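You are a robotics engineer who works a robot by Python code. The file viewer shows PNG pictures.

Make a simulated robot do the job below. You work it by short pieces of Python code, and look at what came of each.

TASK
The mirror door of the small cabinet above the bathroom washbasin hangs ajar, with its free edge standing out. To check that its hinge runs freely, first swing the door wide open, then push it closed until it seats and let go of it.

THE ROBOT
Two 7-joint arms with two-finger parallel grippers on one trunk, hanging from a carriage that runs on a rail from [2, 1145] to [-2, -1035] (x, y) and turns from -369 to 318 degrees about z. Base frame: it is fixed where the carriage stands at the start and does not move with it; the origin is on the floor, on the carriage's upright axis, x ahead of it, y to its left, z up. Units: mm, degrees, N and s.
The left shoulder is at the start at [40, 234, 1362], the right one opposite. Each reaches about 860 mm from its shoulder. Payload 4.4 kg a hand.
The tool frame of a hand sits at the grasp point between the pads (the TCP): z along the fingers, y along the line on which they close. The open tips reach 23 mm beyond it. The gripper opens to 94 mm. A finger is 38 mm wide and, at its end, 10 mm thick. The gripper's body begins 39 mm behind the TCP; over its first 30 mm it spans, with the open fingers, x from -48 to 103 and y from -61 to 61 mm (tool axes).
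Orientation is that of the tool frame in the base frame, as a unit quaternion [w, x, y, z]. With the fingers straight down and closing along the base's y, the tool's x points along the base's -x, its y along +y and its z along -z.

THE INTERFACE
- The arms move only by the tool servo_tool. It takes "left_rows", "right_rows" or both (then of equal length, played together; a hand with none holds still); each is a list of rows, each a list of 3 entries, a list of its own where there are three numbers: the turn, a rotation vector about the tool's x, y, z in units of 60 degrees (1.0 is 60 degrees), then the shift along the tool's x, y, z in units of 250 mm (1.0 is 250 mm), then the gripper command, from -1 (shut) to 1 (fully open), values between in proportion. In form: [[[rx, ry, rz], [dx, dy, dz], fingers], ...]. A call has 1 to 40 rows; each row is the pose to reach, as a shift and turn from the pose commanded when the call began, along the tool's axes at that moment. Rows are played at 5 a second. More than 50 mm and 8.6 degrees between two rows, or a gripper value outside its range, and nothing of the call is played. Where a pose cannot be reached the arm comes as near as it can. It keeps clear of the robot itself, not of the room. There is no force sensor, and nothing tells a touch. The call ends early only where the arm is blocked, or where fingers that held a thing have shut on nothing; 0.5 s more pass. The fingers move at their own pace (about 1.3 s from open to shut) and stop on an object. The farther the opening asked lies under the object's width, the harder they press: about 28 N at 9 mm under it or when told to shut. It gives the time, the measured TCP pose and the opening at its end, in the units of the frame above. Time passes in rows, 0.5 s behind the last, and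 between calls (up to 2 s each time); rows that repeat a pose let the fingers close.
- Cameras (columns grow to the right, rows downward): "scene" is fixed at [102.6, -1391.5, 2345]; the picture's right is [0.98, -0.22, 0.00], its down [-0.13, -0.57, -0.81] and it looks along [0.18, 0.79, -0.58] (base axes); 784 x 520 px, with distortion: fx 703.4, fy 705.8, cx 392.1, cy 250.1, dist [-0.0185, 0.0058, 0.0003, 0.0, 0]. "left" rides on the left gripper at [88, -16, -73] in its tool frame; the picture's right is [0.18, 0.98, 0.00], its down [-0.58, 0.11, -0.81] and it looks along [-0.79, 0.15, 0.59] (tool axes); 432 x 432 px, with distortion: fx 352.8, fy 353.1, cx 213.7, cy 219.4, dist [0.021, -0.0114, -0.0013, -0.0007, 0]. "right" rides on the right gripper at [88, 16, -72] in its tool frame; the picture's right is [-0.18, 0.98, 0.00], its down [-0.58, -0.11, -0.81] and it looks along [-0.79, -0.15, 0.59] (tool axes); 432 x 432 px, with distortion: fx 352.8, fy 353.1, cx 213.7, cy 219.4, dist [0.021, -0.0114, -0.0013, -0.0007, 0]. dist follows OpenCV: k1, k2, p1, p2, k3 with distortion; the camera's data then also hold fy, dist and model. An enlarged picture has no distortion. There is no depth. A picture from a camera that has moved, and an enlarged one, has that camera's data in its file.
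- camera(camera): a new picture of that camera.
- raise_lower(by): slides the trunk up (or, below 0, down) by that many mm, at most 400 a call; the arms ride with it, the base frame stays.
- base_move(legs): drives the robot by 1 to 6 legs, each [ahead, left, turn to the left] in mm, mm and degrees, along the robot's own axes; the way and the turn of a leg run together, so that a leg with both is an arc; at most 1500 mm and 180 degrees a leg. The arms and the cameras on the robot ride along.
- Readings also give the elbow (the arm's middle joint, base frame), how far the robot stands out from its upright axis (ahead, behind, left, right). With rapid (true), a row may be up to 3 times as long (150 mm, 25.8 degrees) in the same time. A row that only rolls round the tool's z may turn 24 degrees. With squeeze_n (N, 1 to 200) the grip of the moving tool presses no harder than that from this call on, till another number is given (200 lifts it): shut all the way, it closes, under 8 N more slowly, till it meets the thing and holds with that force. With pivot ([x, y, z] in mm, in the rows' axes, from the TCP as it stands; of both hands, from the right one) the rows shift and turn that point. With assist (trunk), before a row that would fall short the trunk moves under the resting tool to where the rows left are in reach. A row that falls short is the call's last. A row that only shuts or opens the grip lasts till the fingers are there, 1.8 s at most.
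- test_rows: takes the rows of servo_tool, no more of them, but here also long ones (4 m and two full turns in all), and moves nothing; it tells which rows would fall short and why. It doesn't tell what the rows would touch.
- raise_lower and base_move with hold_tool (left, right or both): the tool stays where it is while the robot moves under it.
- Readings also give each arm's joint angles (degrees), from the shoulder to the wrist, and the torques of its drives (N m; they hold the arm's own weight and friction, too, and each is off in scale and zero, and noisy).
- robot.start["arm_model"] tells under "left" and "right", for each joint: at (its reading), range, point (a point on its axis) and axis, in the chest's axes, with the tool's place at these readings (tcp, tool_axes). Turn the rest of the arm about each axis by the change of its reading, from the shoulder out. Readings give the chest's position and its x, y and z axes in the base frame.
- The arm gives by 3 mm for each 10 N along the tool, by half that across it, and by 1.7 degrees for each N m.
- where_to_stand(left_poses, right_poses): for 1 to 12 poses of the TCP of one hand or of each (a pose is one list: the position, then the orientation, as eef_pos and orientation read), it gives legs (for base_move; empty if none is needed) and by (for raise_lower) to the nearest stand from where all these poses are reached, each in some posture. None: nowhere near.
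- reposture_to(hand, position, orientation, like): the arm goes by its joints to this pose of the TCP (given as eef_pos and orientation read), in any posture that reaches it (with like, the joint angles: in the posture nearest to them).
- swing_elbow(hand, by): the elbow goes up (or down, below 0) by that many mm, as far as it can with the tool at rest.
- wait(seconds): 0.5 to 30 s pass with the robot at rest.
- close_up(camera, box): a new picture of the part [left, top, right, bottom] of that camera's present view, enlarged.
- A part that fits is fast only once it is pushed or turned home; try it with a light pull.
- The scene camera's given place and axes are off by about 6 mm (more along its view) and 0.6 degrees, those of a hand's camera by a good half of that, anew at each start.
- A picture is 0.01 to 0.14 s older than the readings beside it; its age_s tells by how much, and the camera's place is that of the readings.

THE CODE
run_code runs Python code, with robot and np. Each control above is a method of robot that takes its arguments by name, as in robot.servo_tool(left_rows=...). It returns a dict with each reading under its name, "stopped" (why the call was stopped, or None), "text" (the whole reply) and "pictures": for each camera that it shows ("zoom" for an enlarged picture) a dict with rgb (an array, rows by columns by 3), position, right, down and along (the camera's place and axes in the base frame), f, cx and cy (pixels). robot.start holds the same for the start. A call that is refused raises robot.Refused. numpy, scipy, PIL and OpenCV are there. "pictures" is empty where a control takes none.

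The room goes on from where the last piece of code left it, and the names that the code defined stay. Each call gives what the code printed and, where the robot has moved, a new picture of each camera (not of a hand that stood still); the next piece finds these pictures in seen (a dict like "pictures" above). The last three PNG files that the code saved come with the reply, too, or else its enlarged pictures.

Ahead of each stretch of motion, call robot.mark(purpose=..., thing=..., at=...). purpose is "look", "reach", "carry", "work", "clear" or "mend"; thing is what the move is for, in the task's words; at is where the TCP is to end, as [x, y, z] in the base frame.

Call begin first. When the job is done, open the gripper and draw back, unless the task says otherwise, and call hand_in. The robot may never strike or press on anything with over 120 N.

Request:
begin()

```text
The code runs in /workdir/runs/start0.
time: 0.0
left_eef_pos: [512.5, -0.7, 1450.6]
left_orientation: [0.0, -0.001, 1.0, 0.0]
left_grip_width: 94.0
left_joint angles: [104.9, 9.9, -69.4, 78.0, 100.8, -115.2, 73.3]
left_joint torques: [19.99, 2.1, 9.68, 0.03, 0.1, -0.04, 0.15]
left_elbow: [396.3, 266.7, 1469.5]
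right_eef_pos: [393.5, -393.5, 1445.2]
right_orientation: [0.0, 0.0, 1.0, 0.0]
right_grip_width: 94.1
right_joint angles: [-6.4, 127.2, 21.7, 109.1, 129.1, -89.0, 28.2]
right_joint torques: [9.82, 13.09, 7.35, -4.78, -0.12, -0.11, -0.29]
right_elbow: [93.6, -526.3, 1591.7]
trunk travel left (down, up): [-499.0, 271.0]
robot x, y, heading: [0.9, 0.7, 0.2]
stands out: [560.0, 94.0, 347.0, 610.0]
chest position: [0.6, 0.6, 1363.0]
chest axes: [[1.0, 0.0, 0.0], [0.0, 1.0, 0.0], [0.0, 0.0, 1.0]]
at 0 s; pictures: scene, right, left
```

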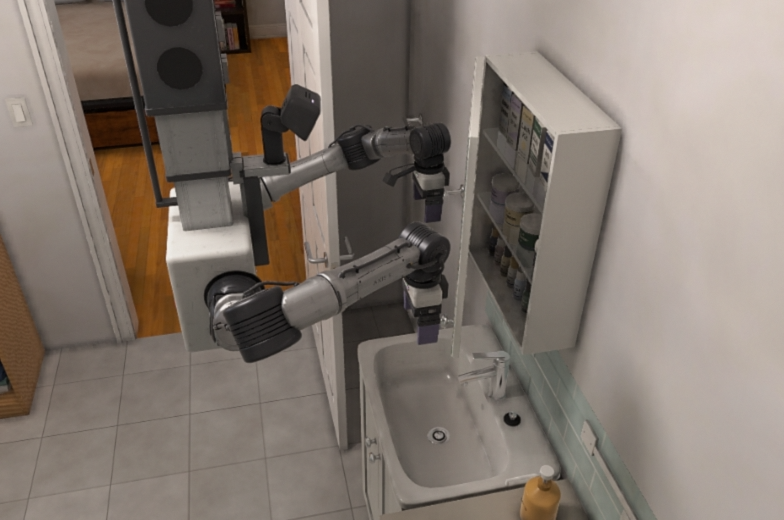

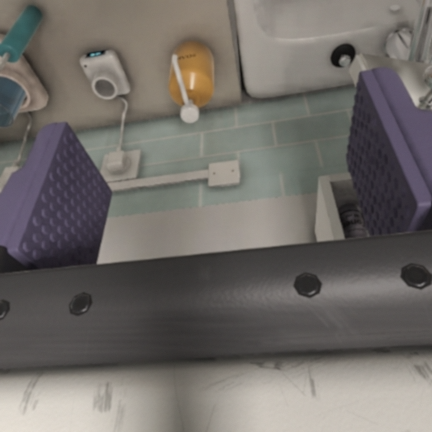

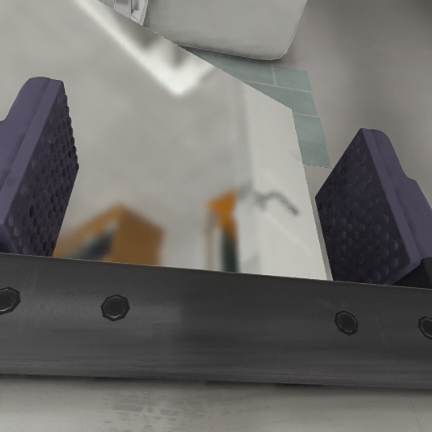

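```python
import json
st=robot.start
print(st.keys())
for k,v in st['pictures'].items():
    print(k,{a:(b if a!='rgb' else b.shape) for a,b in v.items()})
print(json.dumps(st['arm_model'],default=lambda o:np.array(o).tolist()))
from PIL import Image
def save(p,n): Image.fromarray(np.asarray(p['rgb']).astype(np.uint8)).save(n)
z1=robot.close_up(camera='scene',box=[400,30,660,390])['pictures']['zoom']; save(z1,'z1.png')
z2=robot.close_up(camera='scene',box=[410,140,530,240])['pictures']['zoom']; save(z2,'z2.png')
z3=robot.close_up(camera='scene',box=[400,280,530,390])['pictures']['zoom']; save(z3,'z3.png')
print({a:(b if a!='rgb' else b.shape) for a,b in z1.items()})
```

```text
dict_keys(['stopped', 'text', 'time', 'left_eef_pos', 'left_orientation', 'left_grip_width', 'left_joint angles', 'left_joint torques', 'left_elbow', 'right_eef_pos', 'right_orientation', 'right_grip_width', 'right_joint angles', 'right_joint torques', 'right_elbow', 'trunk travel left (down, up)', 'robot x, y, heading', 'stands out', 'chest position', 'chest axes', 'pictures', 'arm_model'])
scene {'position': array([  102.6, -1391.5,  2345. ]), 'right': array([ 0.9753, -0.2211,  0.    ]), 'down': array([-0.1288, -0.5684, -0.8126]), 'along': array([ 0.1796,  0.7925, -0.5828]), 'f': 703.4, 'cx': 392.1, 'cy': 250.1, 'fy': 705.8, 'dist': array([-0.0185,  0.0058,  0.0003,  0.    ,  0.    ]), 'model': 'radial', 'age_s': 0.107, 'rgb': (520, 784, 3)}
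right {'position': array([ 304.8, -376.2, 1515.5]), 'right': array([1.842e-01, 9.828e-01, 5.000e-04]), 'down': array([ 0.5809, -0.1093,  0.8066]), 'along': array([ 0.7929, -0.1483, -0.5911]), 'f': 352.8, 'cx': 213.7, 'cy': 219.4, 'fy': 353.1, 'dist': array([ 0.021 , -0.0114, -0.0013, -0.0007,  0.    ]), 'model': 'radial', 'age_s': 0.106, 'rgb': (432, 432, 3)}
left {'position': array([ 423.6,  -18.1, 1523.2]), 'right': array([-1.864e-01,  9.824e-01, -1.000e-04]), 'down': array([0.5805, 0.1101, 0.8068]), 'along': array([ 0.7927,  0.1503, -0.5908]), 'f': 352.8, 'cx': 213.7, 'cy': 219.4, 'fy': 353.1, 'dist': array([ 0.021 , -0.0114, -0.0013, -0.0007,  0.    ]), 'model': 'radial', 'age_s': 0.075, 'rgb': (432, 432, 3)}
{"left": {"at": [104.92, 9.86, -69.42, 78.01, 100.77, -115.17, 73.34], "range": [[-66.0, 170.0], [-23.0, 147.0], [-147.0, 147.0], [2.0, 144.0], [-164.0, 164.0], [-115.0, 115.0], [-172.0, 172.0]], "point": [[40.0, 161.4, 0.0], [40.0, 234.4, 0.0], [147.0, 253.6, 28.5], [398.5, 269.7, 106.9], [454.4, 190.6, 156.5], [512.1, -1.2, 250.6], [512.1, -1.2, 195.6]], "axis": [[0.0, -1.0, 0.0], [-0.2575, 0.0, 0.9663], [-0.952, -0.1713, -0.2537], [0.2992, -0.3463, -0.8891], [-0.2607, 0.8667, -0.4253], [-0.9576, -0.2881, 0.0001], [0.0, 0.0001, 1.0]], "slides": [false, false, false, false, false, false, false], "tcp": [512.1, -1.2, 88.6], "tool_axes": [[-1.0, -0.0014, 0.0], [-0.0014, 1.0, -0.0001], [0.0, -0.0001, -1.0]]}, "right": {"at": [-6.39, 127.22, 21.7, 109.12, 129.06, -88.95, 28.17], "range": [[-66.0, 170.0], [-23.0, 147.0], [-147.0, 147.0], [2.0, 144.0], [-164.0, 164.0], [-115.0, 115.0], [-172.0, 172.0]], "point": [[40.0, -161.4, 0.0], [40.0, -234.3, 0.0], [47.6, -323.8, 67.6], [95.1, -525.6, 231.1], [198.7, -497.6, 248.9], [393.8, -393.1, 244.8], [393.8, -393.1, 189.8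]], "axis": [[0.0, -1.0, 0.0], [-0.9938, 0.0, 0.1113], [0.0673, -0.7963, 0.6012], [-0.2851, 0.562, 0.7764], [0.8813, 0.4722, -0.0182], [0.4723, -0.8814, 0.0], [0.0, 0.0001, -1.0]], "slides": [false, false, false, false, false, false, false], "tcp": [393.8, -393.1, 82.8], "tool_axes": [[-1.0, -0.0002, 0.0], [-0.0002, 1.0, 0.0001], [0.0, 0.0001, -1.0]]}}
{'position': array([  102.6, -1391.5,  2345. ]), 'right': array([ 0.9753, -0.2211,  0.    ]), 'down': array([-0.1288, -0.5684, -0.8126]), 'along': array([ 0.1796,  0.7925, -0.5828]), 'f': 1016.5, 'cx': 191.8, 'cy': 318.3, 'age_s': 0.107, 'rgb': (521, 784, 3)}
at 0 s; pictures: z1.png, z2.png, z3.png
```

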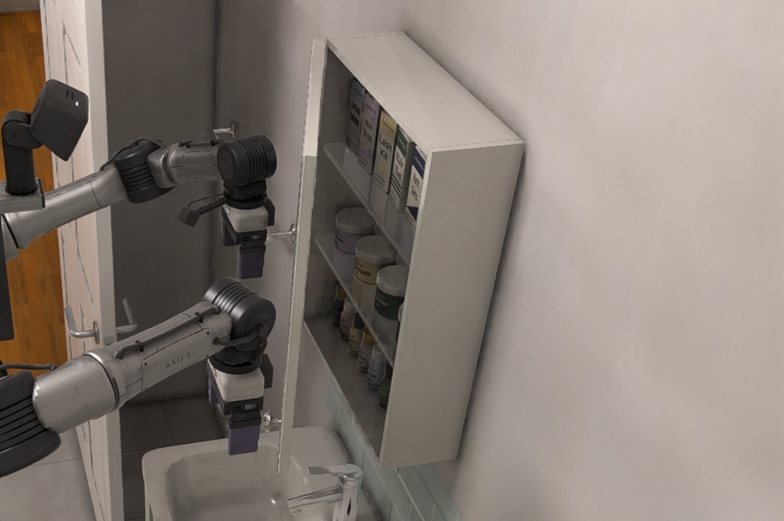

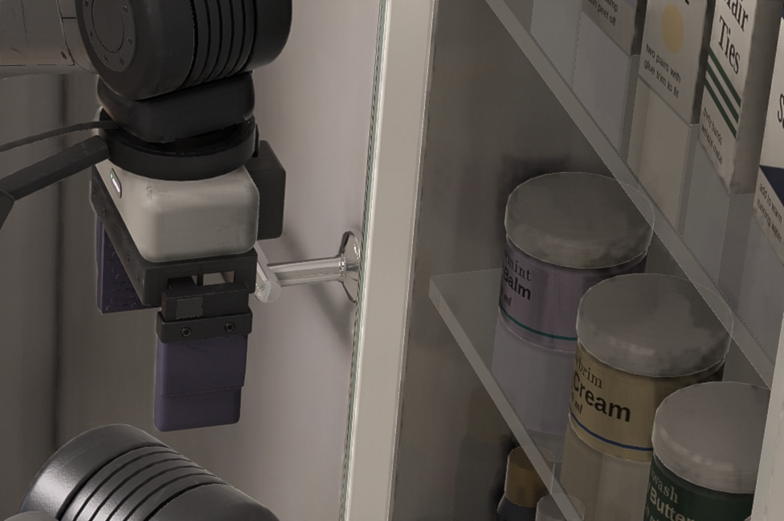

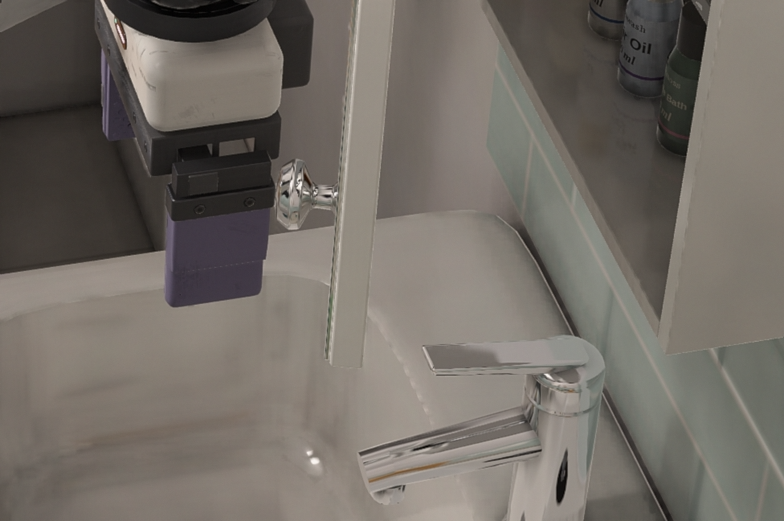

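```python
r1=robot.close_up(camera='right',box=[300,0,432,132])['pictures']['zoom']; save(r1,'r1.png')
r2=robot.close_up(camera='right',box=[290,130,422,262])['pictures']['zoom']; save(r2,'r2.png')
l1=robot.close_up(camera='left',box=[60,0,360,300])['pictures']['zoom']; save(l1,'l1.png')
for z in (r1,r2,l1): print({a:(b if a!='rgb' else b.shape) for a,b in z.items()})
```

```text
{'position': array([ 304.8, -376.2, 1515.5]), 'right': array([1.842e-01, 9.828e-01, 5.000e-04]), 'down': array([ 0.5809, -0.1093,  0.8066]), 'along': array([ 0.7929, -0.1483, -0.5911]), 'f': 1161.2, 'cx': -282.2, 'cy': 715.7, 'age_s': 0.106, 'rgb': (432, 432, 3)}
{'position': array([ 304.8, -376.2, 1515.5]), 'right': array([1.842e-01, 9.828e-01, 5.000e-04]), 'down': array([ 0.5809, -0.1093,  0.8066]), 'along': array([ 0.7929, -0.1483, -0.5911]), 'f': 1157.7, 'cx': -249.2, 'cy': 292.2, 'age_s': 0.106, 'rgb': (432, 432, 3)}
{'position': array([ 423.6,  -18.1, 1523.2]), 'right': array([-1.864e-01,  9.824e-01, -1.000e-04]), 'down': array([0.5805, 0.1101, 0.8068]), 'along': array([ 0.7927,  0.1503, -0.5908]), 'f': 509.9, 'cx': 221.0, 'cy': 314.8, 'age_s': 0.075, 'rgb': (432, 432, 3)}
at 0 s; pictures: r1.png, r2.png, l1.png
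```

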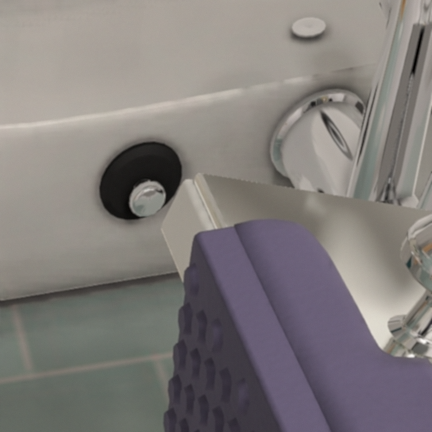

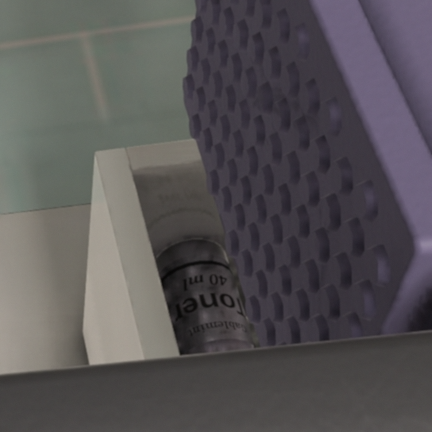

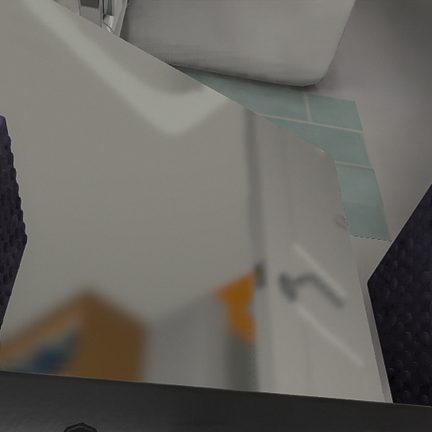

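```python
import cv2
def ray(p,u,v):
    fy=p.get('fy',p['f'])
    if 'dist' in p and p['dist'] is not None:
        K=np.array([[p['f'],0,p['cx']],[0,fy,p['cy']],[0,0,1.]])
        x,y=cv2.undistortPoints(np.array([[[u,v]]],float),K,np.array(p['dist'],float))[0,0]
    else: x,y=(u-p['cx'])/p['f'],(v-p['cy'])/fy
    d=x*np.array(p['right'])+y*np.array(p['down'])+np.array(p['along'])
    return np.array(p['position'],float),d/np.linalg.norm(d)
def proj(p,X):
    X=np.array(X,float)-p['position']
    c=np.array([X@p['right'],X@p['down'],X@p['along']])
    fy=p.get('fy',p['f'])
    K=np.array([[p['f'],0,p['cx']],[0,fy,p['cy']],[0,0,1.]])
    return cv2.projectPoints(c.reshape(1,3),np.zeros(3),np.zeros(3),K,np.array(p.get('dist',np.zeros(5)),float))[0][0,0]
def tri(*rs):
    A=np.zeros((3,3));b=np.zeros(3)
    for o,d in rs:
        M=np.eye(3)-np.outer(d,d);A+=M;b+=M@o
    X=np.linalg.solve(A,b)
    return X.round(1),[round(float(np.linalg.norm(np.cross(X-o,d))),1) for o,d in rs]
def atz(r,z,i=2):
    o,d=r;return (o+d*(z-o[i])/d[i]).round(1)
S,R0,L0=[st['pictures'][k] for k in('scene','right','left')]
print('free bottom outer',tri(ray(z3,325,360),ray(r1,199,174)))
print('free bottom inner',tri(ray(z3,363,367),ray(r1,161,228)))
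print('cab front bottom near',tri(ray(z3,667,353),ray(r2,95,151)))
print('cab back bottom near',tri(ray(z1,457,458),ray(r2,83,335)))
print('knob base',tri(ray(z3,338,198),ray(r1,405,340)))
print('plug',tri(ray(S,512,416),ray(r1,148,198)))
z4=robot.close_up(camera='scene',box=[440,200,530,290])['pictures']['zoom']; save(z4,'z4.png')
z5=robot.close_up(camera='scene',box=[440,40,560,150])['pictures']['zoom']; save(z5,'z5.png')
z6=robot.close_up(camera='scene',box=[425,300,485,340])['pictures']['zoom']; save(z6,'z6.png')
```

```text
free bottom outer (array([ 494.7, -277.7, 1205.9]), [1.4, 1.4])
free bottom inner (array([ 511.2, -285.3, 1204.3]), [0.8, 0.8])
cab front bottom near (array([ 660.3, -304.4, 1199.5]), [0.5, 0.5])
cab back bottom near (array([ 792. , -304.4, 1198.1]), [2.1, 2.1])
knob base (array([ 506.5, -243.7, 1276.1]), [0.9, 0.9])
plug (array([ 713.4, -196.7,  861. ]), [5.4, 5.4])
at 0 s; pictures: z4.png, z5.png, z6.png
```

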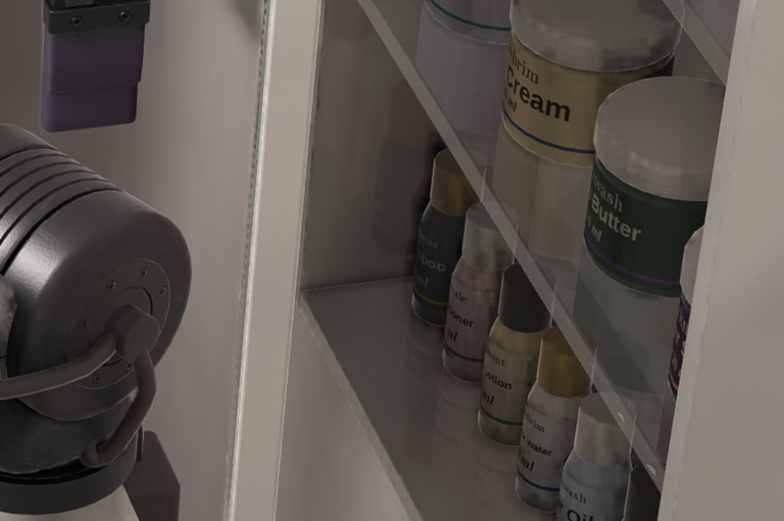

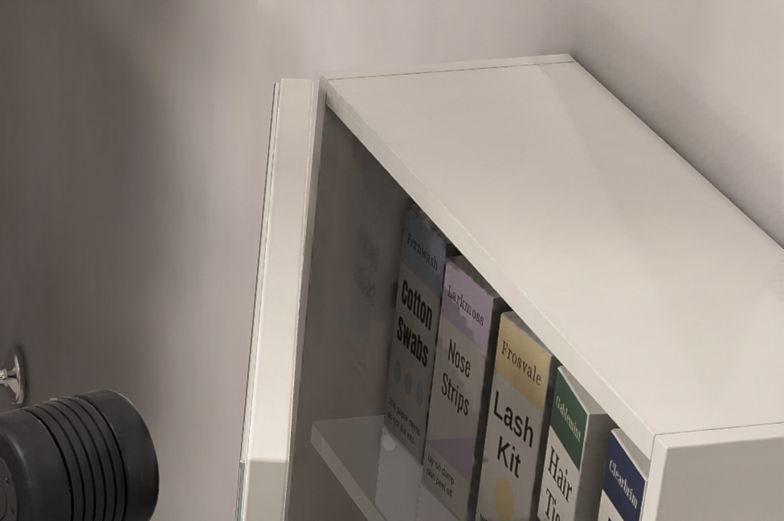

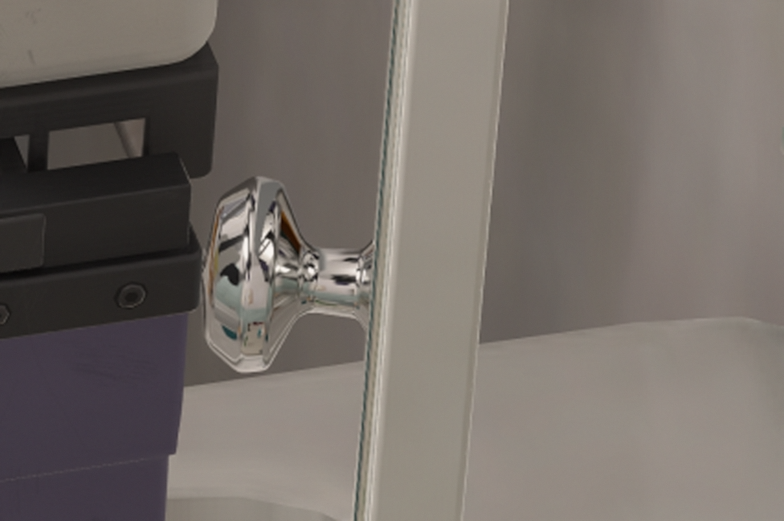

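```python
print('cab far bottom',atz(ray(z4,302,310),1199.5))
top=atz(ray(z5,655,435),-304.4,1);print('cab top near',top)
H=top[2]
print('cab top far front',atz(ray(z5,326,73),H),'back',atz(ray(z5,571,55),H), 'back near',atz(ray(z1,524,142),H))
for nm,uv in dict(hinge_out=(275,82),hinge_in=(318,79),free_out=(240,461),free_in=(289,461)).items(): print(nm,atz(ray(z5,*uv),H-2))
print('left hinge corner',atz(ray(l1,333,154),1203))
for uv in [(50,0),(120,39),(200,83),(260,115)]: print('door bottom',atz(ray(l1,*uv),1203))
print('hinge edge',atz(ray(l1,385,400),643,0),atz(ray(l1,333,154),643,0))
# knob
th=np.radians(21)
u=np.array([-np.sin(th),-np.cos(th),0]);n=np.array([-np.cos(th),np.sin(th),0])
kb=np.array([506.5,-243.7,1276.1])
def onplane(r,P,N):
    o,d=r;return o+d*((P-o)@N)/(d@N)
for nm,uv in dict(base=(378,283),top=(262,178),bot=(251,372),face=(207,273),neck=(310,280),rim1=(246,275),rim2=(276,277),st=(335,250),sb=(332,314)).items():
    X=onplane(ray(z6,*uv),kb,u);print(nm,X.round(1),((X-kb)@n).round(1))
print(z6['f'],np.linalg.norm(kb-z6['position']))
# room door
for nm,uv in dict(door_bot=(344,450),wallcorner=(135,340)).items(): print(nm,atz(ray(S,*uv),0))
a=robot.close_up(camera='scene',box=[250,0,470,200])['pictures']['zoom']; save(a,'a.png')
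b=robot.close_up(camera='scene',box=[250,200,470,480])['pictures']['zoom']; save(b,'b.png')
```

```text
cab far bottom [ 661.5  102.3 1199.5]
cab top near [ 659.4 -304.4 1764.5]
cab top far front [ 663.3  100.2 1764.5] back [ 789.4   97.1 1764.5] back near [ 786.6 -315.8 1764.5]
hinge_out [ 637.    99.2 1762.5]
hinge_in [ 658.8   98.4 1762.5]
free_out [ 495.6 -286.2 1762.5]
free_in [ 514.1 -290.3 1762.5]
left hinge corner [ 639.   107.4 1203. ]
door bottom [ 569.7  -90.8 1203. ]
door bottom [ 584.3  -50.5 1203. ]
door bottom [ 603.     1.9 1203. ]
door bottom [ 618.1   46.3 1203. ]
hinge edge [ 643.   110.1 1402.6] [ 643.   109.7 1197.1]
base [ 507.3 -244.  1277.8] -0.8
top [ 487.4 -236.4 1299.3] 20.4
bot [ 487.5 -236.4 1254.2] 20.4
face [ 479.3 -233.3 1276.3] 29.1
neck [ 496.2 -239.7 1277. ] 11.0
rim1 [ 485.7 -235.7 1276.7] 22.3
rim2 [ 490.6 -237.6 1276.9] 17.0
st [ 499.9 -241.2 1284.4] 7.0
sb [ 500.1 -241.3 1269.6] 6.8
9174.7 1619.6071313747664
door_bot [322.6 472.6   0. ]
wallcorner [-560.9 1344.4    0. ]
at 0 s; pictures: a.png, b.png
```

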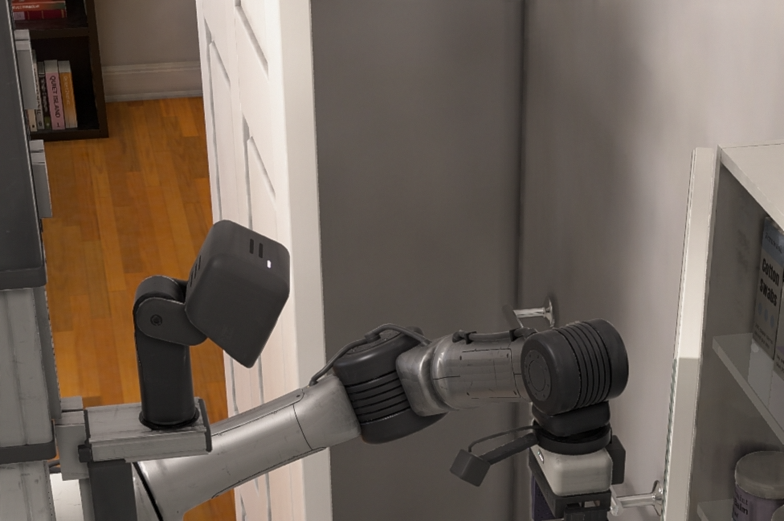

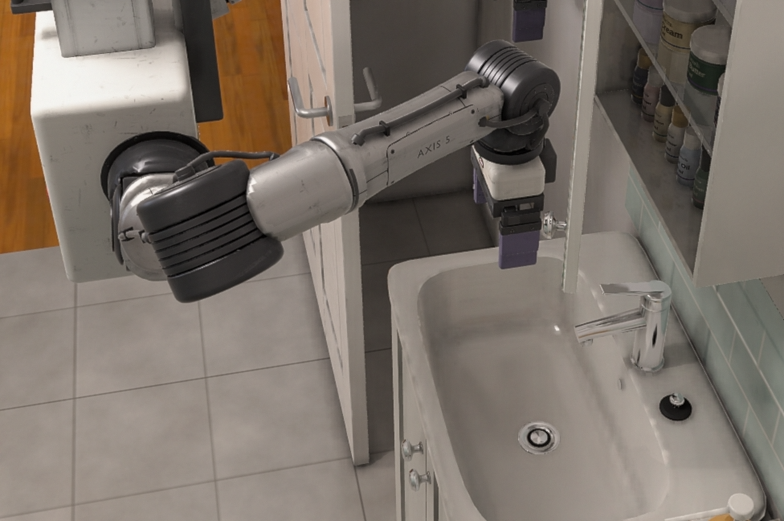

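```python
for nm,uv in dict(head_front=(289,265),head_front2=(287,300),head_top=(222,221),head_bot=(250,367),plate=(210,440),).items(): print(nm,[atz(ray(a,*uv),y,1) for y in (-50,0,50)])
print('chest plate',[atz(ray(b,221,118),y,1) for y in (-50,0,50)])
print('chest corner',[atz(ray(b,66,280),y,1) for y in (-160,-120)])
print('room door',atz(ray(b,355,466),8),atz(ray(b,369,464),8),atz(ray(b,294,240),8))
h1=robot.close_up(camera='scene',box=[465,45,505,72])['pictures']['zoom']; save(h1,'h1.png')
h2=robot.close_up(camera='scene',box=[455,125,495,152])['pictures']['zoom']; save(h2,'h2.png')
h3=robot.close_up(camera='left',box=[250,80,360,290])['pictures']['zoom']; save(h3,'h3.png')
```

```text
head_front [array([ 256.4,  -50. , 1754.3]), array([ 262.2,    0. , 1732.3]), array([ 267.9,   50. , 1710.3])]
head_front2 [array([ 253.1,  -50. , 1724.9]), array([ 258.7,    0. , 1701.8]), array([ 264.3,   50. , 1678.7])]
head_top [array([ 207.2,  -50. , 1795.2]), array([ 211.1,    0. , 1774.7]), array([ 215. ,   50. , 1754.2])]
head_bot [array([ 219.7,  -50. , 1669.8]), array([ 224. ,    0. , 1644.6]), array([ 228.4,   50. , 1619.5])]
plate [array([ 182.1,  -50. , 1607.4]), array([ 185.1,    0. , 1579.9]), array([ 188.1,   50. , 1552.4])]
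chest plate [array([ 111. ,  -50. , 1366.8]), array([ 111.3,    0. , 1330.3]), array([ 111.7,   50. , 1293.9])]
chest corner [array([ -97.6, -160. , 1236.5]), array([-104.1, -120. , 1200.5])]
room door [305.6 465.1   8. ] [336.4 463.6   8. ] [ 267.4 1227.1    8. ]
at 0 s; pictures: h1.png, h2.png, h3.png
```

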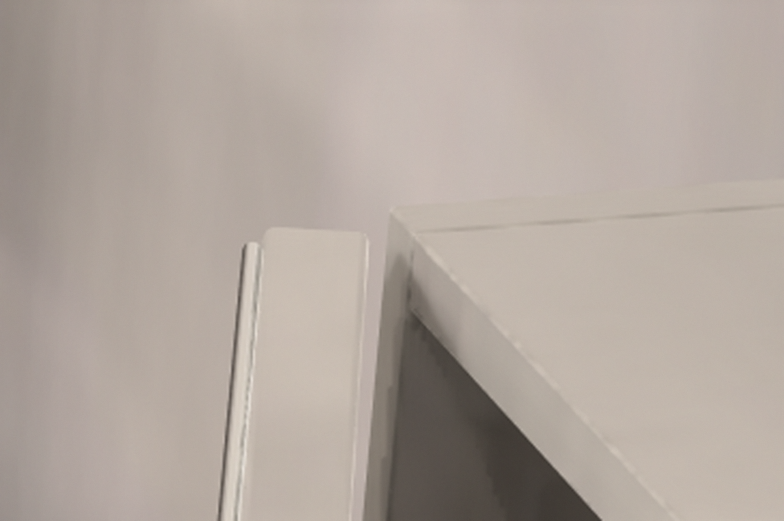

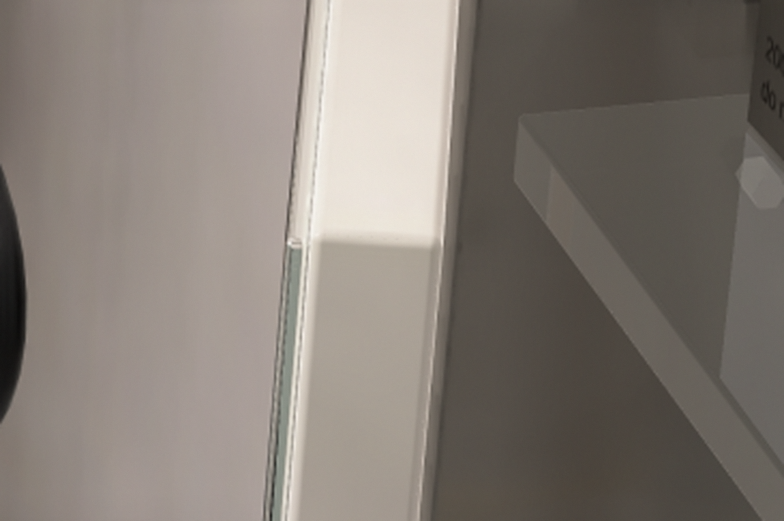

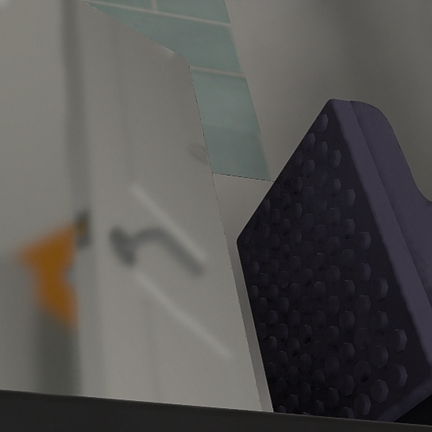

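```python
print(atz(ray(h1,392,208),1764.5))
for zz in (1764.5,1763,1761.5):
    print(zz,[atz(ray(h1,*uv),zz) for uv in [(369,232),(265,226),(245,242)]],[atz(ray(h2,*uv),zz) for uv in [(445,242),(308,236),(286,242)]])
from scipy.spatial.transform import Rotation as Rot, Slerp
from scipy.optimize import least_squares
AM=st['arm_model']
def fk(hand,q):
    m=AM[hand];Rm=np.eye(3);t=np.zeros(3);pts=[];axs=[]
    for i in range(7):
        p=np.array(m['point'][i]);ax=np.array(m['axis'][i]);ax=ax/np.linalg.norm(ax)
        pts.append(Rm@p+t);axs.append(Rm@ax)
        Ri=Rot.from_rotvec(ax*np.radians(q[i]-m['at'][i])).as_matrix()
        t=Rm@(p-Ri@p)+t;Rm=Rm@Ri
    return Rm@np.array(m['tcp'])+t,Rm@np.array(m['tool_axes']).T,np.array(pts),np.array(axs)
def Rz(d): return Rot.from_euler('z',d,degrees=True).as_matrix()
def ik(hand,P,Rt,q0,chest,head=0,it=60):
    Pc=Rz(head).T@(np.array(P)-chest);Rc=Rz(head).T@Rt
    q=np.array(q0,float);rg=np.array(AM[hand]['range'])
    for k in range(it):
        p,Rm,pts,axs=fk(hand,q)
        e=np.r_[(Pc-p)/300,Rot.from_matrix(Rc@Rm.T).as_rotvec()]
        if np.linalg.norm(e)<1e-4:break
        J=np.array([np.r_[np.cross(axs[i],p-pts[i])/300,axs[i]] for i in range(7)]).T
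        for _ in range(3):
            dq=J.T@np.linalg.solve(J@J.T+1e-4*np.eye(6),e)
            bad=((q<=rg[:,0]+.01)&(dq<0))|((q>=rg[:,1]-.01)&(dq>0))
            if not bad.any():break
            J[:,bad]=0
        dq=np.degrees(dq);dq*=min(1,10/np.abs(dq).max())
        q=np.clip(q+dq,rg[:,0],rg[:,1])
    return q,np.linalg.norm(e),(Rz(head)@pts.T).T+chest
HG=np.array([650.,97.,1277.])
def un(th):
    t=np.radians(th);return np.array([-np.sin(t),-np.cos(t),0]),np.array([-np.cos(t),np.sin(t),0])
K0=np.array([487.5,-236.4,1277]);u,n=un(20.0)
ru,rn=(K0-HG)@u,(K0-HG)@n;print(ru,rn)
def gpose(th,roll,back=12):
    u,n=un(th);z=-n
    x={'free':u,'hinge':-u,'up':np.array([0,0,1.]),'down':np.array([0,0,-1.])}[roll]
    return HG+ru*u+(rn+back)*n,np.array([x,np.cross(z,x),z]).T
def quat2R(q): return Rot.from_quat([q[1],q[2],q[3],q[0]]).as_matrix()
def R2quat(Rm):
    q=Rot.from_matrix(Rm).as_quat();return [q[3],q[0],q[1],q[2]]
np.set_printoptions(suppress=True,linewidth=200)
P0=np.array(st['left_eef_pos']);Rl0=quat2R(st['left_orientation'])
for by in (-150,-300):
  for roll in('free','hinge','up','down'):
    chest=np.array([0,by,1363.]);q=np.array(st['left_joint angles'])
    P1,R1=gpose(20,roll,80);sl=Slerp([0,1],Rot.from_matrix([Rl0,R1]));me=0
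    for s in np.linspace(0,1,30):
        q,e,pts=ik('left',(P0+[0,by,0])*(1-s)+P1*s,sl(s).as_matrix(),q,chest);me=max(me,e)
    print(by,roll,'approach err',round(me,3))
    for th in list(range(20,101,5))+list(range(95,-1,-5)):
        q,e,pts=ik('left',*gpose(th,roll),q,chest)
        if th in(0,20,60,100):print('  ',th,q.round(0),round(e,3),pts[3].round(0),pts[5].round(0))
```

```text
[ 661.2  102.2 1764.5]
1764.5 [array([ 654.5,   93.3, 1764.5]), array([ 640. ,   99.2, 1764.5]), array([ 634.9,   93.5, 1764.5])] [array([ 512.9, -293.8, 1764.5]), array([ 497.4, -288.7, 1764.5]), array([ 494.3, -289.6, 1764.5])]
1763 [array([ 655.9,   97.1, 1763. ]), array([ 641.4,  103. , 1763. ]), array([ 636.3,   97.3, 1763. ])] [array([ 513.9, -291. , 1763. ]), array([ 498.4, -285.8, 1763. ]), array([ 495.3, -286.8, 1763. ])]
1761.5 [array([ 657.3,  101. , 1761.5]), array([ 642.8,  106.9, 1761.5]), array([ 637.7,  101.1, 1761.5])] [array([ 515. , -288.2, 1761.5]), array([ 499.4, -283. , 1761.5]), array([ 496.3, -283.9, 1761.5])]
368.871793060443 38.67053509293217
-150 free approach err 0.0
   20 [ 67.  13. -85. 122. -18. -86. 169.] 0.0 [ 384.  140. 1223.] [ 324. -177. 1277.]
   60 [   7.  -23.   19.  144.   71. -103.   50.] 0.226 [ 114.  -52. 1021.] [ 292.  109. 1244.]
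   100 [  14.   22.   40.  119.  140. -115.   61.] 0.0 [ 143.  241. 1037.] [ 324.  370. 1277.]
   60 [   7.  -23.   19.  144.   71. -103.   50.] 0.226 [ 114.  -52. 1021.] [ 292.  109. 1244.]
   20 [ 10. -23. -35. 122. -25. -53.  93.] 0.0 [ 127.  -79. 1036.] [ 324. -177. 1277.]
   0 [ 33. -23. -37.  90. -53. -57. 131.] 0.0 [ 246.  -79. 1095.] [ 437. -272. 1277.]
-150 hinge approach err 0.0
   20 [ 115.   -2. -128.  122.    7.  -92.   45.] 0.0 [ 386.   48. 1506.] [ 324. -177. 1277.]
   60 [ 113.   54. -147.  144.  -75.  -43.   58.] 0.226 [ 267.  376. 1430.] [ 292.  109. 1244.]
   100 [ -16.  121.  -27.  119. -160.  -84.  128.] 0.0 [ 117.  414. 1527.] [ 324.  371. 1277.]
   60 [-66. 127.  31. 144. -76. -44.  58.] 0.226 [ 271.  372. 1437.] [ 292.  109. 1244.]
   20 [-66. 147.  60. 136.  -2. -67.  26.] 0.482 [ 347.  266. 1483.] [ 340.  -31. 1346.]
   0 [-66. 147.  63. 124.   8. -66.  22.] 0.76 [ 346.  265. 1484.] [ 407.  -35. 1368.]
-150 up approach err 0.045
   20 [  8. -23. -32. 124. -15. -51. 172.] 0.091 [ 114.  -77. 1032.] [ 327. -154. 1268.]
   60 [   7.  -23.   19.  144.   71. -103.  140.] 0.226 [ 114.  -52. 1021.] [ 292.  109. 1244.]
   100 [  14.   22.   40.  119.  140. -115.  151.] 0.0 [ 143.  241. 1037.] [ 324.  370. 1277.]
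   60 [   7.  -23.   19.  144.   71. -103.  140.] 0.226 [ 114.  -52. 1021.] [ 292.  109. 1244.]
   20 [  8. -23. -32. 124. -15. -51. 172.] 0.091 [ 115.  -77. 1032.] [ 327. -154. 1268.]
   0 [ 23. -23. -21. 103. -17. -41. 172.] 0.4 [ 201.  -72. 1062.] [ 445. -161. 1261.]
-150 down approach err 0.0
   20 [  94.   10. -109.  122.   -6.  -92.  108.] 0.0 [ 414.  121. 1379.] [ 324. -177. 1277.]
   60 [ 113.   54. -147.  144.  -75.  -43.  148.] 0.226 [ 267.  376. 1430.] [ 292.  109. 1244.]
   100 [ 101.   76. -147.  141. -132.  -39.  172.] 0.813 [ 151.  443. 1357.] [ 249.  187. 1180.]
   60 [ 113.   54. -147.  144.  -75.  -43.  148.] 0.226 [ 267.  376. 1430.] [ 292.  109. 1244.]
   20 [ 124.   -9. -135.  122.   12.  -90.  147.] 0.0 [ 357.    4. 1548.] [ 324. -177. 1277.]
   0 [ 116.  -16. -135.   90.   29.  -83.  136.] 0.0 [ 368.  -41. 1498.] [ 437. -272. 1277.]
-300 free approach err 0.091
   20 [  8. -23. -11. 137.   5. -62.  67.] 0.0 [ 116. -216. 1027.] [ 324. -177. 1277.]
   60 [  19.   -7.   50.  144.   99. -115.   67.] 0.057 [ 181.  -88. 1015.] [ 239.  108. 1271.]
   100 [  -8.   56.   35.   93.  156. -115.   25.] 0.0 [  38.  255. 1167.] [ 324.  370. 1277.]
   60 [-45.  66.  34. 144. 148. -24.  13.] 0.057 [ -37.  283. 1246.] [ 239.  108. 1271.]
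   20 [ 63.  39. -79. 137. 164.  75. -11.] 0.0 [ 320.  147. 1229.] [ 324. -177. 1277.]
   0 [ 67.  22. -77. 110. 162.  84. -11.] 0.0 [ 373.   45. 1227.] [ 437. -272. 1277.]
-300 hinge approach err 0.09
   20 [ 123.   15. -145.  137.   -9.  -90.   53.] 0.0 [ 362.   14. 1540.] [ 324. -177. 1277.]
   60 [  94.  102. -115.  144. -164.  -21.  144.] 0.057 [ -10.  306. 1347.] [ 239.  108. 1270.]
   100 [ -19.  119.  -34.   93. -164. -109.  127.] 0.0 [ 118.  271. 1511.] [ 324.  370. 1277.]
   60 [ -17.  123.  -29.  144. -112.  -53.   91.] 0.057 [ 121.  258. 1537.] [ 239.  108. 1270.]
   20 [-66. 147.  48. 139. -13. -80.  34.] 0.091 [ 347.  119. 1477.] [ 327. -152. 1294.]
   0 [-66. 147.  56. 123.   3. -74.  28.] 0.358 [ 347.  117. 1480.] [ 418. -166. 1332.]
-300 up approach err 0.09
   20 [  8. -23. -11. 137.   5. -62. 157.] 0.0 [ 116. -216. 1027.] [ 324. -177. 1277.]
   60 [  19.   -7.   50.  144.   99. -115.  157.] 0.057 [ 181.  -88. 1015.] [ 239.  108. 1271.]
   100 [  -8.   56.   35.   93.  156. -115.  115.] 0.0 [  38.  255. 1167.] [ 324.  370. 1277.]
   60 [-45.  66.  34. 144. 148. -24. 103.] 0.057 [ -37.  283. 1246.] [ 239.  108. 1271.]
   20 [ 63.  39. -79. 137. 164.  75.  79.] 0.0 [ 320.  147. 1229.] [ 324. -177. 1277.]
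   0 [ 67.  22. -77. 110. 162.  84.  79.] 0.0 [ 373.   45. 1227.] [ 437. -272. 1277.]
-300 down approach err 0.091
   20 [  8. -23. -11. 137.   5. -62. -23.] 0.0 [ 116. -216. 1027.] [ 324. -177. 1277.]
   60 [  19.   -7.   50.  144.   99. -115.  -23.] 0.057 [ 181.  -88. 1015.] [ 239.  108. 1271.]
   100 [  -8.   56.   35.   93.  156. -115.  -65.] 0.0 [  38.  255. 1167.] [ 324.  370. 1277.]
   60 [-45.  66.  34. 144. 148. -24. -77.] 0.057 [ -37.  283. 1246.] [ 239.  108. 1271.]
   20 [  63.   39.  -79.  137.  164.   75. -101.] 0.0 [ 320.  147. 1229.] [ 324. -177. 1277.]
   0 [  67.   22.  -77.  110.  162.   84. -101.] 0.0 [ 373.   45. 1227.] [ 437. -272. 1277.]
at 0 s; pictures: none, as the robot has not moved
```

```python
HG=np.array([652.,99.,1277.]);u,n=un(20.0);ru,rn=(K0-HG)@u,(K0-HG)@n
rg=np.array(AM['left']['range'])
def margin(q): return np.minimum(q-rg[:,0],rg[:,1]-q).min()
for by,up in [(-200,150),(-200,250),(-280,250),(-120,250)]:
  for roll in('free','hinge'):
    q=np.array(st['left_joint angles'])
    for s in np.linspace(0,1,10): q,e,pts=ik('left',P0,Rl0,q,np.array([0,0,1363.+up*s]))
    for s in np.linspace(0,1,10): q,e,pts=ik('left',P0,Rl0,q,np.array([0,by*s,1363.+up]))
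    chest=np.array([0,by,1363.+up])
    print(by,up,roll,'after stand',q.round(0),pts[3].round(0))
    P1,R1=gpose(20,roll,80);sl=Slerp([0,1],Rot.from_matrix([Rl0,R1]));me=0
    for s in np.linspace(0,1,30):
        q,e,pts=ik('left',P0*(1-s)+P1*s,sl(s).as_matrix(),q,chest);me=max(me,e)
    print('   approach err',round(me,3))
    for th in list(range(20,101,5))+list(range(95,-1,-5)):
        q,e,pts=ik('left',*gpose(th,roll),q,chest)
        if th%20==0:print('  ',th,q.round(0),round(e,3),round(margin(q)),pts[3].round(0))
```

```text
-200 150 free after stand [  89.   42.  -73.  103.   94. -106.   62.] [ 340.  261. 1519.]
   approach err 0.0
   20 [ 29.  19. -67. 116. -42. -58. 159.] 0.0 13 [ 229.  127. 1201.]
   40 [ 23.  43. -70. 135. -41. -40. 165.] 0.0 7 [ 167.  267. 1247.]
   60 [-15.  59. -27. 139. -44.   7. 172.] 0.0 0 [  14.  348. 1307.]
   80 [-39.  63.   9. 125. -27.  53. 164.] 0.0 8 [ -39.  371. 1366.]
   100 [-25.  73.   2.  99. -21.  91. 160.] 0.0 12 [  21.  392. 1400.]
   80 [-40.  65.   8. 125. -24.  52. 161.] 0.0 11 [ -33.  377. 1376.]
   60 [-15.  59. -28. 139. -41.   6. 169.] 0.0 3 [  15.  349. 1309.]
   40 [ 17.  40. -62. 135. -37. -36. 157.] 0.0 9 [ 141.  256. 1227.]
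   20 [ 23.  16. -60. 116. -42. -53. 152.] 0.0 20 [ 199.  110. 1181.]
   0 [ 32.  -3. -53.  86. -54. -59. 160.] 0.0 12 [ 254.  -11. 1208.]
-200 150 hinge after stand [  89.   42.  -73.  103.   94. -106.   62.] [ 340.  261. 1519.]
   approach err 0.0
   20 [  93.    3. -138.  116.  -15.  -98.   44.] 0.0 9 [ 416.   35. 1508.]
   40 [  90.   22. -147.  135.  -48.  -90.   36.] 0.0 0 [ 394.  158. 1486.]
   60 [  86.   63. -147.  139.  -92.  -46.   49.] 0.0 0 [ 226.  359. 1475.]
   80 [  96.   87. -147.  125. -164.  -49.  119.] 0.04 0 [  82.  407. 1491.]
   100 [  91.   73. -147.   90. -164.  -91.  124.] 0.263 0 [ 164.  388. 1490.]
   80 [  96.   87. -147.  125. -164.  -49.  119.] 0.04 0 [  82.  407. 1491.]
   60 [  72.   69. -129.  139.  -94.  -36.   50.] 0.0 5 [ 182.  376. 1446.]
   40 [  65.   41. -116.  135.  -51.  -65.   14.] 0.0 9 [ 305.  260. 1372.]
   20 [  63.   21. -104.  116.  -35.  -81.    9.] 0.0 28 [ 357.  142. 1343.]
   0 [ 63.   6. -95.  86. -27. -84.   9.] 0.0 29 [ 375.   42. 1343.]
-200 250 free after stand [ 82.  43. -79. 106.  86. -97.  62.] [ 331.  269. 1578.]
   approach err 0.0
   20 [ 13.  13. -56. 103. -60. -39. 166.] 0.0 6 [ 143.   95. 1257.]
   40 [  2.  34. -53. 120. -61. -19. 172.] 0.0 0 [  71.  226. 1291.]
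   60 [-23.  41. -19. 124. -53.  26. 168.] 0.0 4 [ -49.  270. 1334.]
   80 [-29.  52.  -4. 111. -37.  62. 161.] 0.0 11 [ -45.  327. 1394.]
   100 [-12.  59.  -9.  86. -34.  98. 157.] 0.0 15 [  28.  354. 1416.]
   80 [-29.  52.  -4. 111. -37.  61. 160.] 0.0 12 [ -43.  330. 1396.]
   60 [-23.  41. -19. 124. -53.  25. 167.] 0.0 5 [ -48.  272. 1335.]
   40 [  1.  34. -51. 120. -59. -18. 169.] 0.0 3 [  64.  221. 1288.]
   20 [ 11.  11. -52. 103. -60. -36. 163.] 0.0 9 [ 127.   83. 1251.]
   0 [ 18. -14. -34.  72. -85. -37. 172.] 0.0 0 [ 177.  -76. 1281.]
-200 250 hinge after stand [ 82.  43. -79. 106.  86. -97.  62.] [ 331.  269. 1578.]
   approach err 0.0
   20 [  81.   -0. -144.  103.  -22.  -97.   48.] 0.0 3 [ 406.   16. 1528.]
   40 [  76.   21. -147.  120.  -56.  -88.   39.] 0.0 0 [ 379.  152. 1501.]
   60 [  73.   52. -147.  124.  -97.  -58.   52.] 0.0 0 [ 268.  317. 1516.]
   80 [  79.   72. -147.  111. -151.  -58.   98.] 0.0 0 [ 167.  384. 1561.]
   100 [  77.   65. -147.   81. -164.  -92.  112.] 0.123 0 [ 201.  368. 1550.]
   80 [  76.   73. -143.  111. -152.  -57.  100.] 0.0 4 [ 159.  386. 1558.]
   60 [  55.   62. -122.  124. -106.  -43.   56.] 0.0 20 [ 195.  351. 1483.]
   40 [  46.   41. -107.  120.  -67.  -55.   21.] 0.0 24 [ 251.  257. 1395.]
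   20 [ 45.  21. -96. 103. -50. -69.  11.] 0.0 41 [ 294.  139. 1357.]
   0 [ 48.   3. -87.  72. -44. -73.  12.] 0.0 26 [ 321.   20. 1363.]
-280 250 free after stand [ 81.  53. -79. 106.  86. -96.  52.] [ 288.  235. 1582.]
   approach err 0.0
   20 [  5.  19. -43. 109. -55. -28. 160.] 0.0 12 [  94.   54. 1255.]
   40 [-12.  37. -32. 122. -58.  -3. 171.] 0.0 1 [   2.  164. 1303.]
   60 [-31.  41.  -4. 119. -46.  39. 166.] 0.0 6 [ -78.  200. 1354.]
   80 [-32.  53.   6. 102. -34.  75. 160.] 0.0 12 [ -52.  254. 1405.]
   100 [ -8.  59.  -7.  71. -36. 112. 155.] 0.0 3 [  45.  274. 1416.]
   80 [-32.  54.   5. 102. -32.  74. 158.] 0.0 14 [ -49.  259. 1412.]
   60 [-31.  43.  -5. 119. -44.  38. 164.] 0.0 8 [ -74.  207. 1359.]
   40 [-12.  37. -32. 122. -59.  -3. 172.] 0.0 0 [   2.  164. 1304.]
   20 [  7.  20. -46. 109. -56. -30. 163.] 0.0 9 [ 104.   64. 1259.]
   0 [ 19.  -0. -40.  83. -69. -41. 169.] 0.0 3 [ 184.  -67. 1267.]
-280 250 hinge after stand [ 81.  53. -79. 106.  86. -96.  52.] [ 288.  235. 1582.]
   approach err 0.0
   20 [  73.   21. -134.  109.  -39.  -88.   37.] 0.0 13 [ 377.   66. 1490.]
   40 [  75.   37. -147.  122.  -68.  -78.   41.] 0.0 0 [ 331.  168. 1509.]
   60 [  75.   65. -147.  119. -115.  -55.   69.] 0.0 0 [ 199.  287. 1543.]
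   80 [  81.   78. -147.  102. -159.  -69.  108.] 0.0 0 [ 129.  317. 1572.]
   100 [  73.   65. -147.   63. -164. -107.  112.] 0.11 0 [ 198.  286. 1536.]
   80 [  80.   78. -146.  102. -160.  -68.  108.] 0.0 1 [ 127.  318. 1572.]
   60 [  65.   70. -133.  119. -121.  -49.   73.] 0.0 14 [ 167.  298. 1530.]
   40 [  53.   52. -116.  122.  -75.  -56.   34.] 0.0 22 [ 235.  230. 1449.]
   20 [  51.   32. -104.  109.  -51.  -70.   19.] 0.0 35 [ 297.  125. 1399.]
   0 [ 53.  14. -94.  83. -40. -76.  17.] 0.0 37 [ 334.   17. 1387.]
-120 250 free after stand [ 83.  33. -80. 103.  85. -97.  70.] [ 370.  291. 1575.]
   approach err 0.0
   20 [ 23.   6. -68.  93. -61. -49. 172.] 0.0 0 [ 196.  124. 1271.]
   40 [ 15.  27. -70. 116. -60. -33. 172.] 0.0 0 [ 140.  260. 1281.]
   60 [-11.  40. -40. 125. -60.  10. 172.] 0.0 0 [   6.  340. 1315.]
   80 [-22.  51. -17. 118. -42.  48. 162.] 0.0 10 [ -22.  399. 1376.]
   100 [-11.  59. -17.  97. -34.  85. 159.] 0.0 13 [  31.  431. 1411.]
   80 [-22.  51. -18. 118. -41.  48. 162.] 0.0 10 [ -22.  400. 1376.]
   60 [-11.  40. -39. 125. -61.  10. 172.] 0.0 0 [   6.  340. 1314.]
   40 [  9.  25. -63. 116. -57. -27. 165.] 0.0 7 [ 107.  246. 1268.]
   20 [ 14.   2. -57.  93. -65. -40. 165.] 0.0 7 [ 148.   98. 1254.]
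   0 [ 22. -23. -36.  62. -88. -41. 172.] 0.061 0 [ 189.  -49. 1309.]
-120 250 hinge after stand [ 83.  33. -80. 103.  85. -97.  70.] [ 370.  291. 1575.]
   approach err 0.0
   20 [  82.  -14. -146.   93.   -9.  -96.   53.] 0.0 1 [ 392.    5. 1540.]
   40 [  78.    5. -147.  116.  -43.  -94.   41.] 0.0 0 [ 400.  129. 1507.]
   60 [  72.   36. -147.  125.  -81.  -66.   41.] 0.0 0 [ 332.  318. 1493.]
   80 [  77.   61. -147.  118. -135.  -50.   83.] 0.0 0 [ 225.  434. 1543.]
   100 [  81.   64. -147.   95. -164.  -76.  111.] 0.076 0 [ 212.  444. 1558.]
   80 [  69.   66. -136.  118. -142.  -46.   90.] 0.0 11 [ 195.  446. 1529.]
   60 [  44.   52. -109.  125.  -91.  -37.   38.] 0.0 19 [ 209.  391. 1423.]
   40 [ 39.  30. -98. 116. -61. -54.   9.] 0.0 28 [ 251.  272. 1345.]
   20 [ 39.   9. -89.  93. -52. -65.   4.] 0.0 32 [ 278.  143. 1323.]
   0 [ 45. -11. -80.  56. -51. -68.  12.] 0.0 12 [ 298.   11. 1360.]
at 0 s; pictures: none, as the robot has not moved
```

```python
rng=np.random.default_rng(0)
def sols(P,Rt,chest,N=60):
    out=[]
    for i in range(N):
        q0=rg[:,0]+rng.random(7)*(rg[:,1]-rg[:,0])
        q,e,pts=ik('left',P,Rt,q0,chest,it=50)
        if e<1e-3: out.append((margin(q),q,pts[3]))
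    return sorted(out,key=lambda t:-t[0])
chest=np.array([0,-220,1363+220.])
for roll in('free','hinge'):
    for th in (0,20,50,75,95):
        s=sols(*gpose(th,roll),chest,40)
        print(roll,th,len(s))
        for m,q,el in s[:3]: print('    ',round(m),q.round(0),el.round(0))
for roll in('free','hinge'):
    poses=[]
    for th in (0,20,40,60,80,95):
        P,Rt=gpose(th,roll);poses.append([float(v) for v in list(P)+R2quat(Rt)])
    print(robot.where_to_stand(left_poses=poses)['text'])
```

```text
free 0 12
     27 [ 38.   4. -69.  80. 127.  65.  -1.] [ 281.   14. 1295.]
     27 [ 37.   4. -67.  80. 126.  63.  -2.] [ 276.   11. 1291.]
     15 [  65.    5. -109.   80.  -25.  -84. -157.] [ 377.   17. 1417.]
free 20 25
     35 [ 19.  19. -62. 109. 127.  46. -14.] [ 174.  112. 1246.]
     35 [ 27.  22. -70. 109. 127.  53.  -8.] [ 209.  129. 1268.]
     31 [ 49.  24. -98. 109. 133.  71.  10.] [ 306.  141. 1350.]
free 50 28
     15 [ -22.   28.  -17.  129.  -94.   21. -157.] [ -57.  180. 1260.]
     15 [ -11.   45.  -36.  129. -125.    0. -119.] [  10.  264. 1304.]
     15 [-11.  45. -36. 129. 146.   0. -29.] [  11.  265. 1305.]
free 75 24
     25 [  9.  81. -64. 119.  12.  45. 117.] [  68.  379. 1498.]
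     25 [  53.   81. -112.  119.   22.   47.  107.] [ 102.  380. 1521.]
     19 [-33.  54.  -1. 119. 145. -52. -18.] [ -54.  315. 1379.]
free 95 14
     34 [  53.   83. -104.   95.   -2.   81.  129.] [  97.  382. 1530.]
     34 [  52.   83. -103.   95.   -2.   81.  129.] [  97.  382. 1530.]
     34 [ 49.  83. -99.  95.  -3.  81. 130.] [  95.  382. 1528.]
hinge 0 11
     30 [ 53.   7. -91.  80. -38. -77.  11.] [ 340.   29. 1358.]
     29 [  62.    6. -103.   80.  -29.  -82.   20.] [ 367.   23. 1398.]
     29 [  62.    6. -103.   80.  -29.  -82.   20.] [ 367.   23. 1398.]
hinge 20 21
     35 [ 11.  14. -50. 109. -52. -37. -25.] [ 128.   79. 1224.]
     35 [ 11.  14. -51. 109. -52. -38. -24.] [ 131.   82. 1225.]
     35 [  9.  13. -49. 109. -52. -35. -27.] [ 121.   73. 1221.]
hinge 50 21
     15 [ -25.   -7.    7.  129. -101.   61.   15.] [ -90.  -30. 1233.]
     15 [ -11.   45.  -36.  129. -146.    0.   83.] [  10.  264. 1304.]
     15 [ -9.  47. -40. 129. -87.  -3.  25.] [  23.  275. 1313.]
code6:30: RuntimeWarning: divide by zero encountered in scalar divide
  dq=np.degrees(dq);dq*=min(1,10/np.abs(dq).max())
hinge 75 25
     25 [-33.  50.   2. 119. -40.  55. -14.] [ -65.  300. 1362.]
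     25 [-32.  59.  -6. 119. -28.  49. -25.] [ -37.  335. 1402.]
     25 [-27.  70. -19. 119. -11.  45. -41.] [   4.  363. 1447.]
hinge 95 16
     34 [  60.   82. -112.   95.   -1.   81.  -52.] [ 101.  382. 1534.]
     34 [  55.   83. -107.   95.   -2.   81.  -51.] [  99.  382. 1532.]
     34 [ 47.  83. -97.  95.  -3.  81. -50.] [  94.  382. 1527.]
legs: [[-0.3, -226.4, 0.0]]
by: 200.0
legs: [[-0.3, -226.4, 0.0]]
by: 200.0
at 0 s; pictures: scene
```

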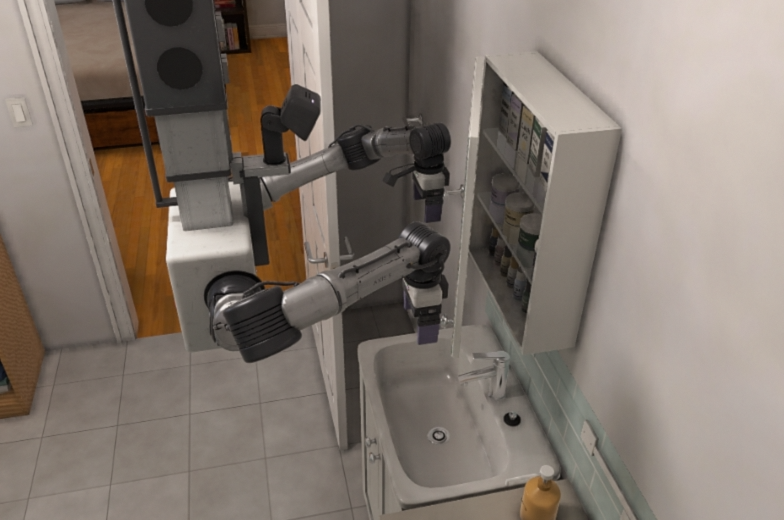

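```python
Ppre,Rpre=gpose(20,'hinge',70)
robot.mark(purpose='reach',thing='knob of the mirror door',at=[float(v) for v in Ppre.round(0)])
r=robot.raise_lower(by=200,hold_tool='left');print(r['text'])
if r['stopped'] is None and np.linalg.norm(np.array(r['left_eef_pos'])-P0)<12:
    r=robot.base_move(legs=[[0,-226,10]],hold_tool='left');print(r['text'])
```

```text
time: 3.4
left_eef_pos: [512.7, -0.7, 1450.2]
left_orientation: [0.0, -0.001, 1.0, 0.0]
left_grip_width: 94.0
left_joint angles: [87.4, 15.3, -78.6, 92.6, 87.9, -100.8, 77.0]
left_joint torques: [19.46, 1.39, 9.8, 2.17, 0.07, 0.12, 0.28]
left_elbow: [410.5, 305.7, 1551.1]
right_eef_pos: [393.5, -393.3, 1644.3]
right_orientation: [0.0, 0.0, 1.0, 0.0]
right_grip_width: 94.1
right_joint angles: [-6.4, 127.1, 21.6, 109.3, 128.9, -88.8, 28.3]
right_joint torques: [9.42, 12.87, 7.19, -4.39, -0.16, -0.06, -0.22]
right_elbow: [94.9, -525.2, 1792.4]
trunk travel left (down, up): [-699.0, 71.0]
robot x, y, heading: [0.9, 0.7, 0.2]
stands out: [560.0, 94.0, 371.0, 610.0]
chest position: [-0.3, -0.2, 1563.5]
chest axes: [[1.0, 0.0, 0.0001], [0.0, 1.0, 0.0], [-0.0001, 0.0, 1.0]]
time: 8.5
left_eef_pos: [512.8, 3.1, 1450.7]
left_orientation: [0.0, 0.0, 1.0, -0.001]
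left_grip_width: 94.0
left_joint angles: [86.0, 31.5, -76.2, 96.0, 87.8, -101.9, 53.8]
left_joint torques: [19.69, 1.01, 10.49, 2.15, 0.02, 0.01, 0.27]
left_elbow: [298.1, 242.6, 1548.6]
right_eef_pos: [455.4, -541.4, 1644.5]
right_orientation: [0.0, -0.087, 0.996, -0.001]
right_grip_width: 94.1
right_joint angles: [-6.4, 127.2, 21.6, 109.3, 129.0, -88.8, 28.2]
right_joint torques: [9.55, 13.02, 7.32, -4.29, -0.14, -0.08, -0.23]
right_elbow: [186.5, -725.9, 1795.3]
trunk travel left (down, up): [-700.0, 70.0]
robot x, y, heading: [-3.9, -221.1, 10.0]
stands out: [595.0, 94.0, 479.0, 610.0]
chest position: [-0.4, -220.4, 1562.8]
chest axes: [[0.9849, 0.1734, -0.0001], [-0.1734, 0.9849, 0.0001], [0.0001, -0.0001, 1.0]]
at 8 s; pictures: scene, right, left
```

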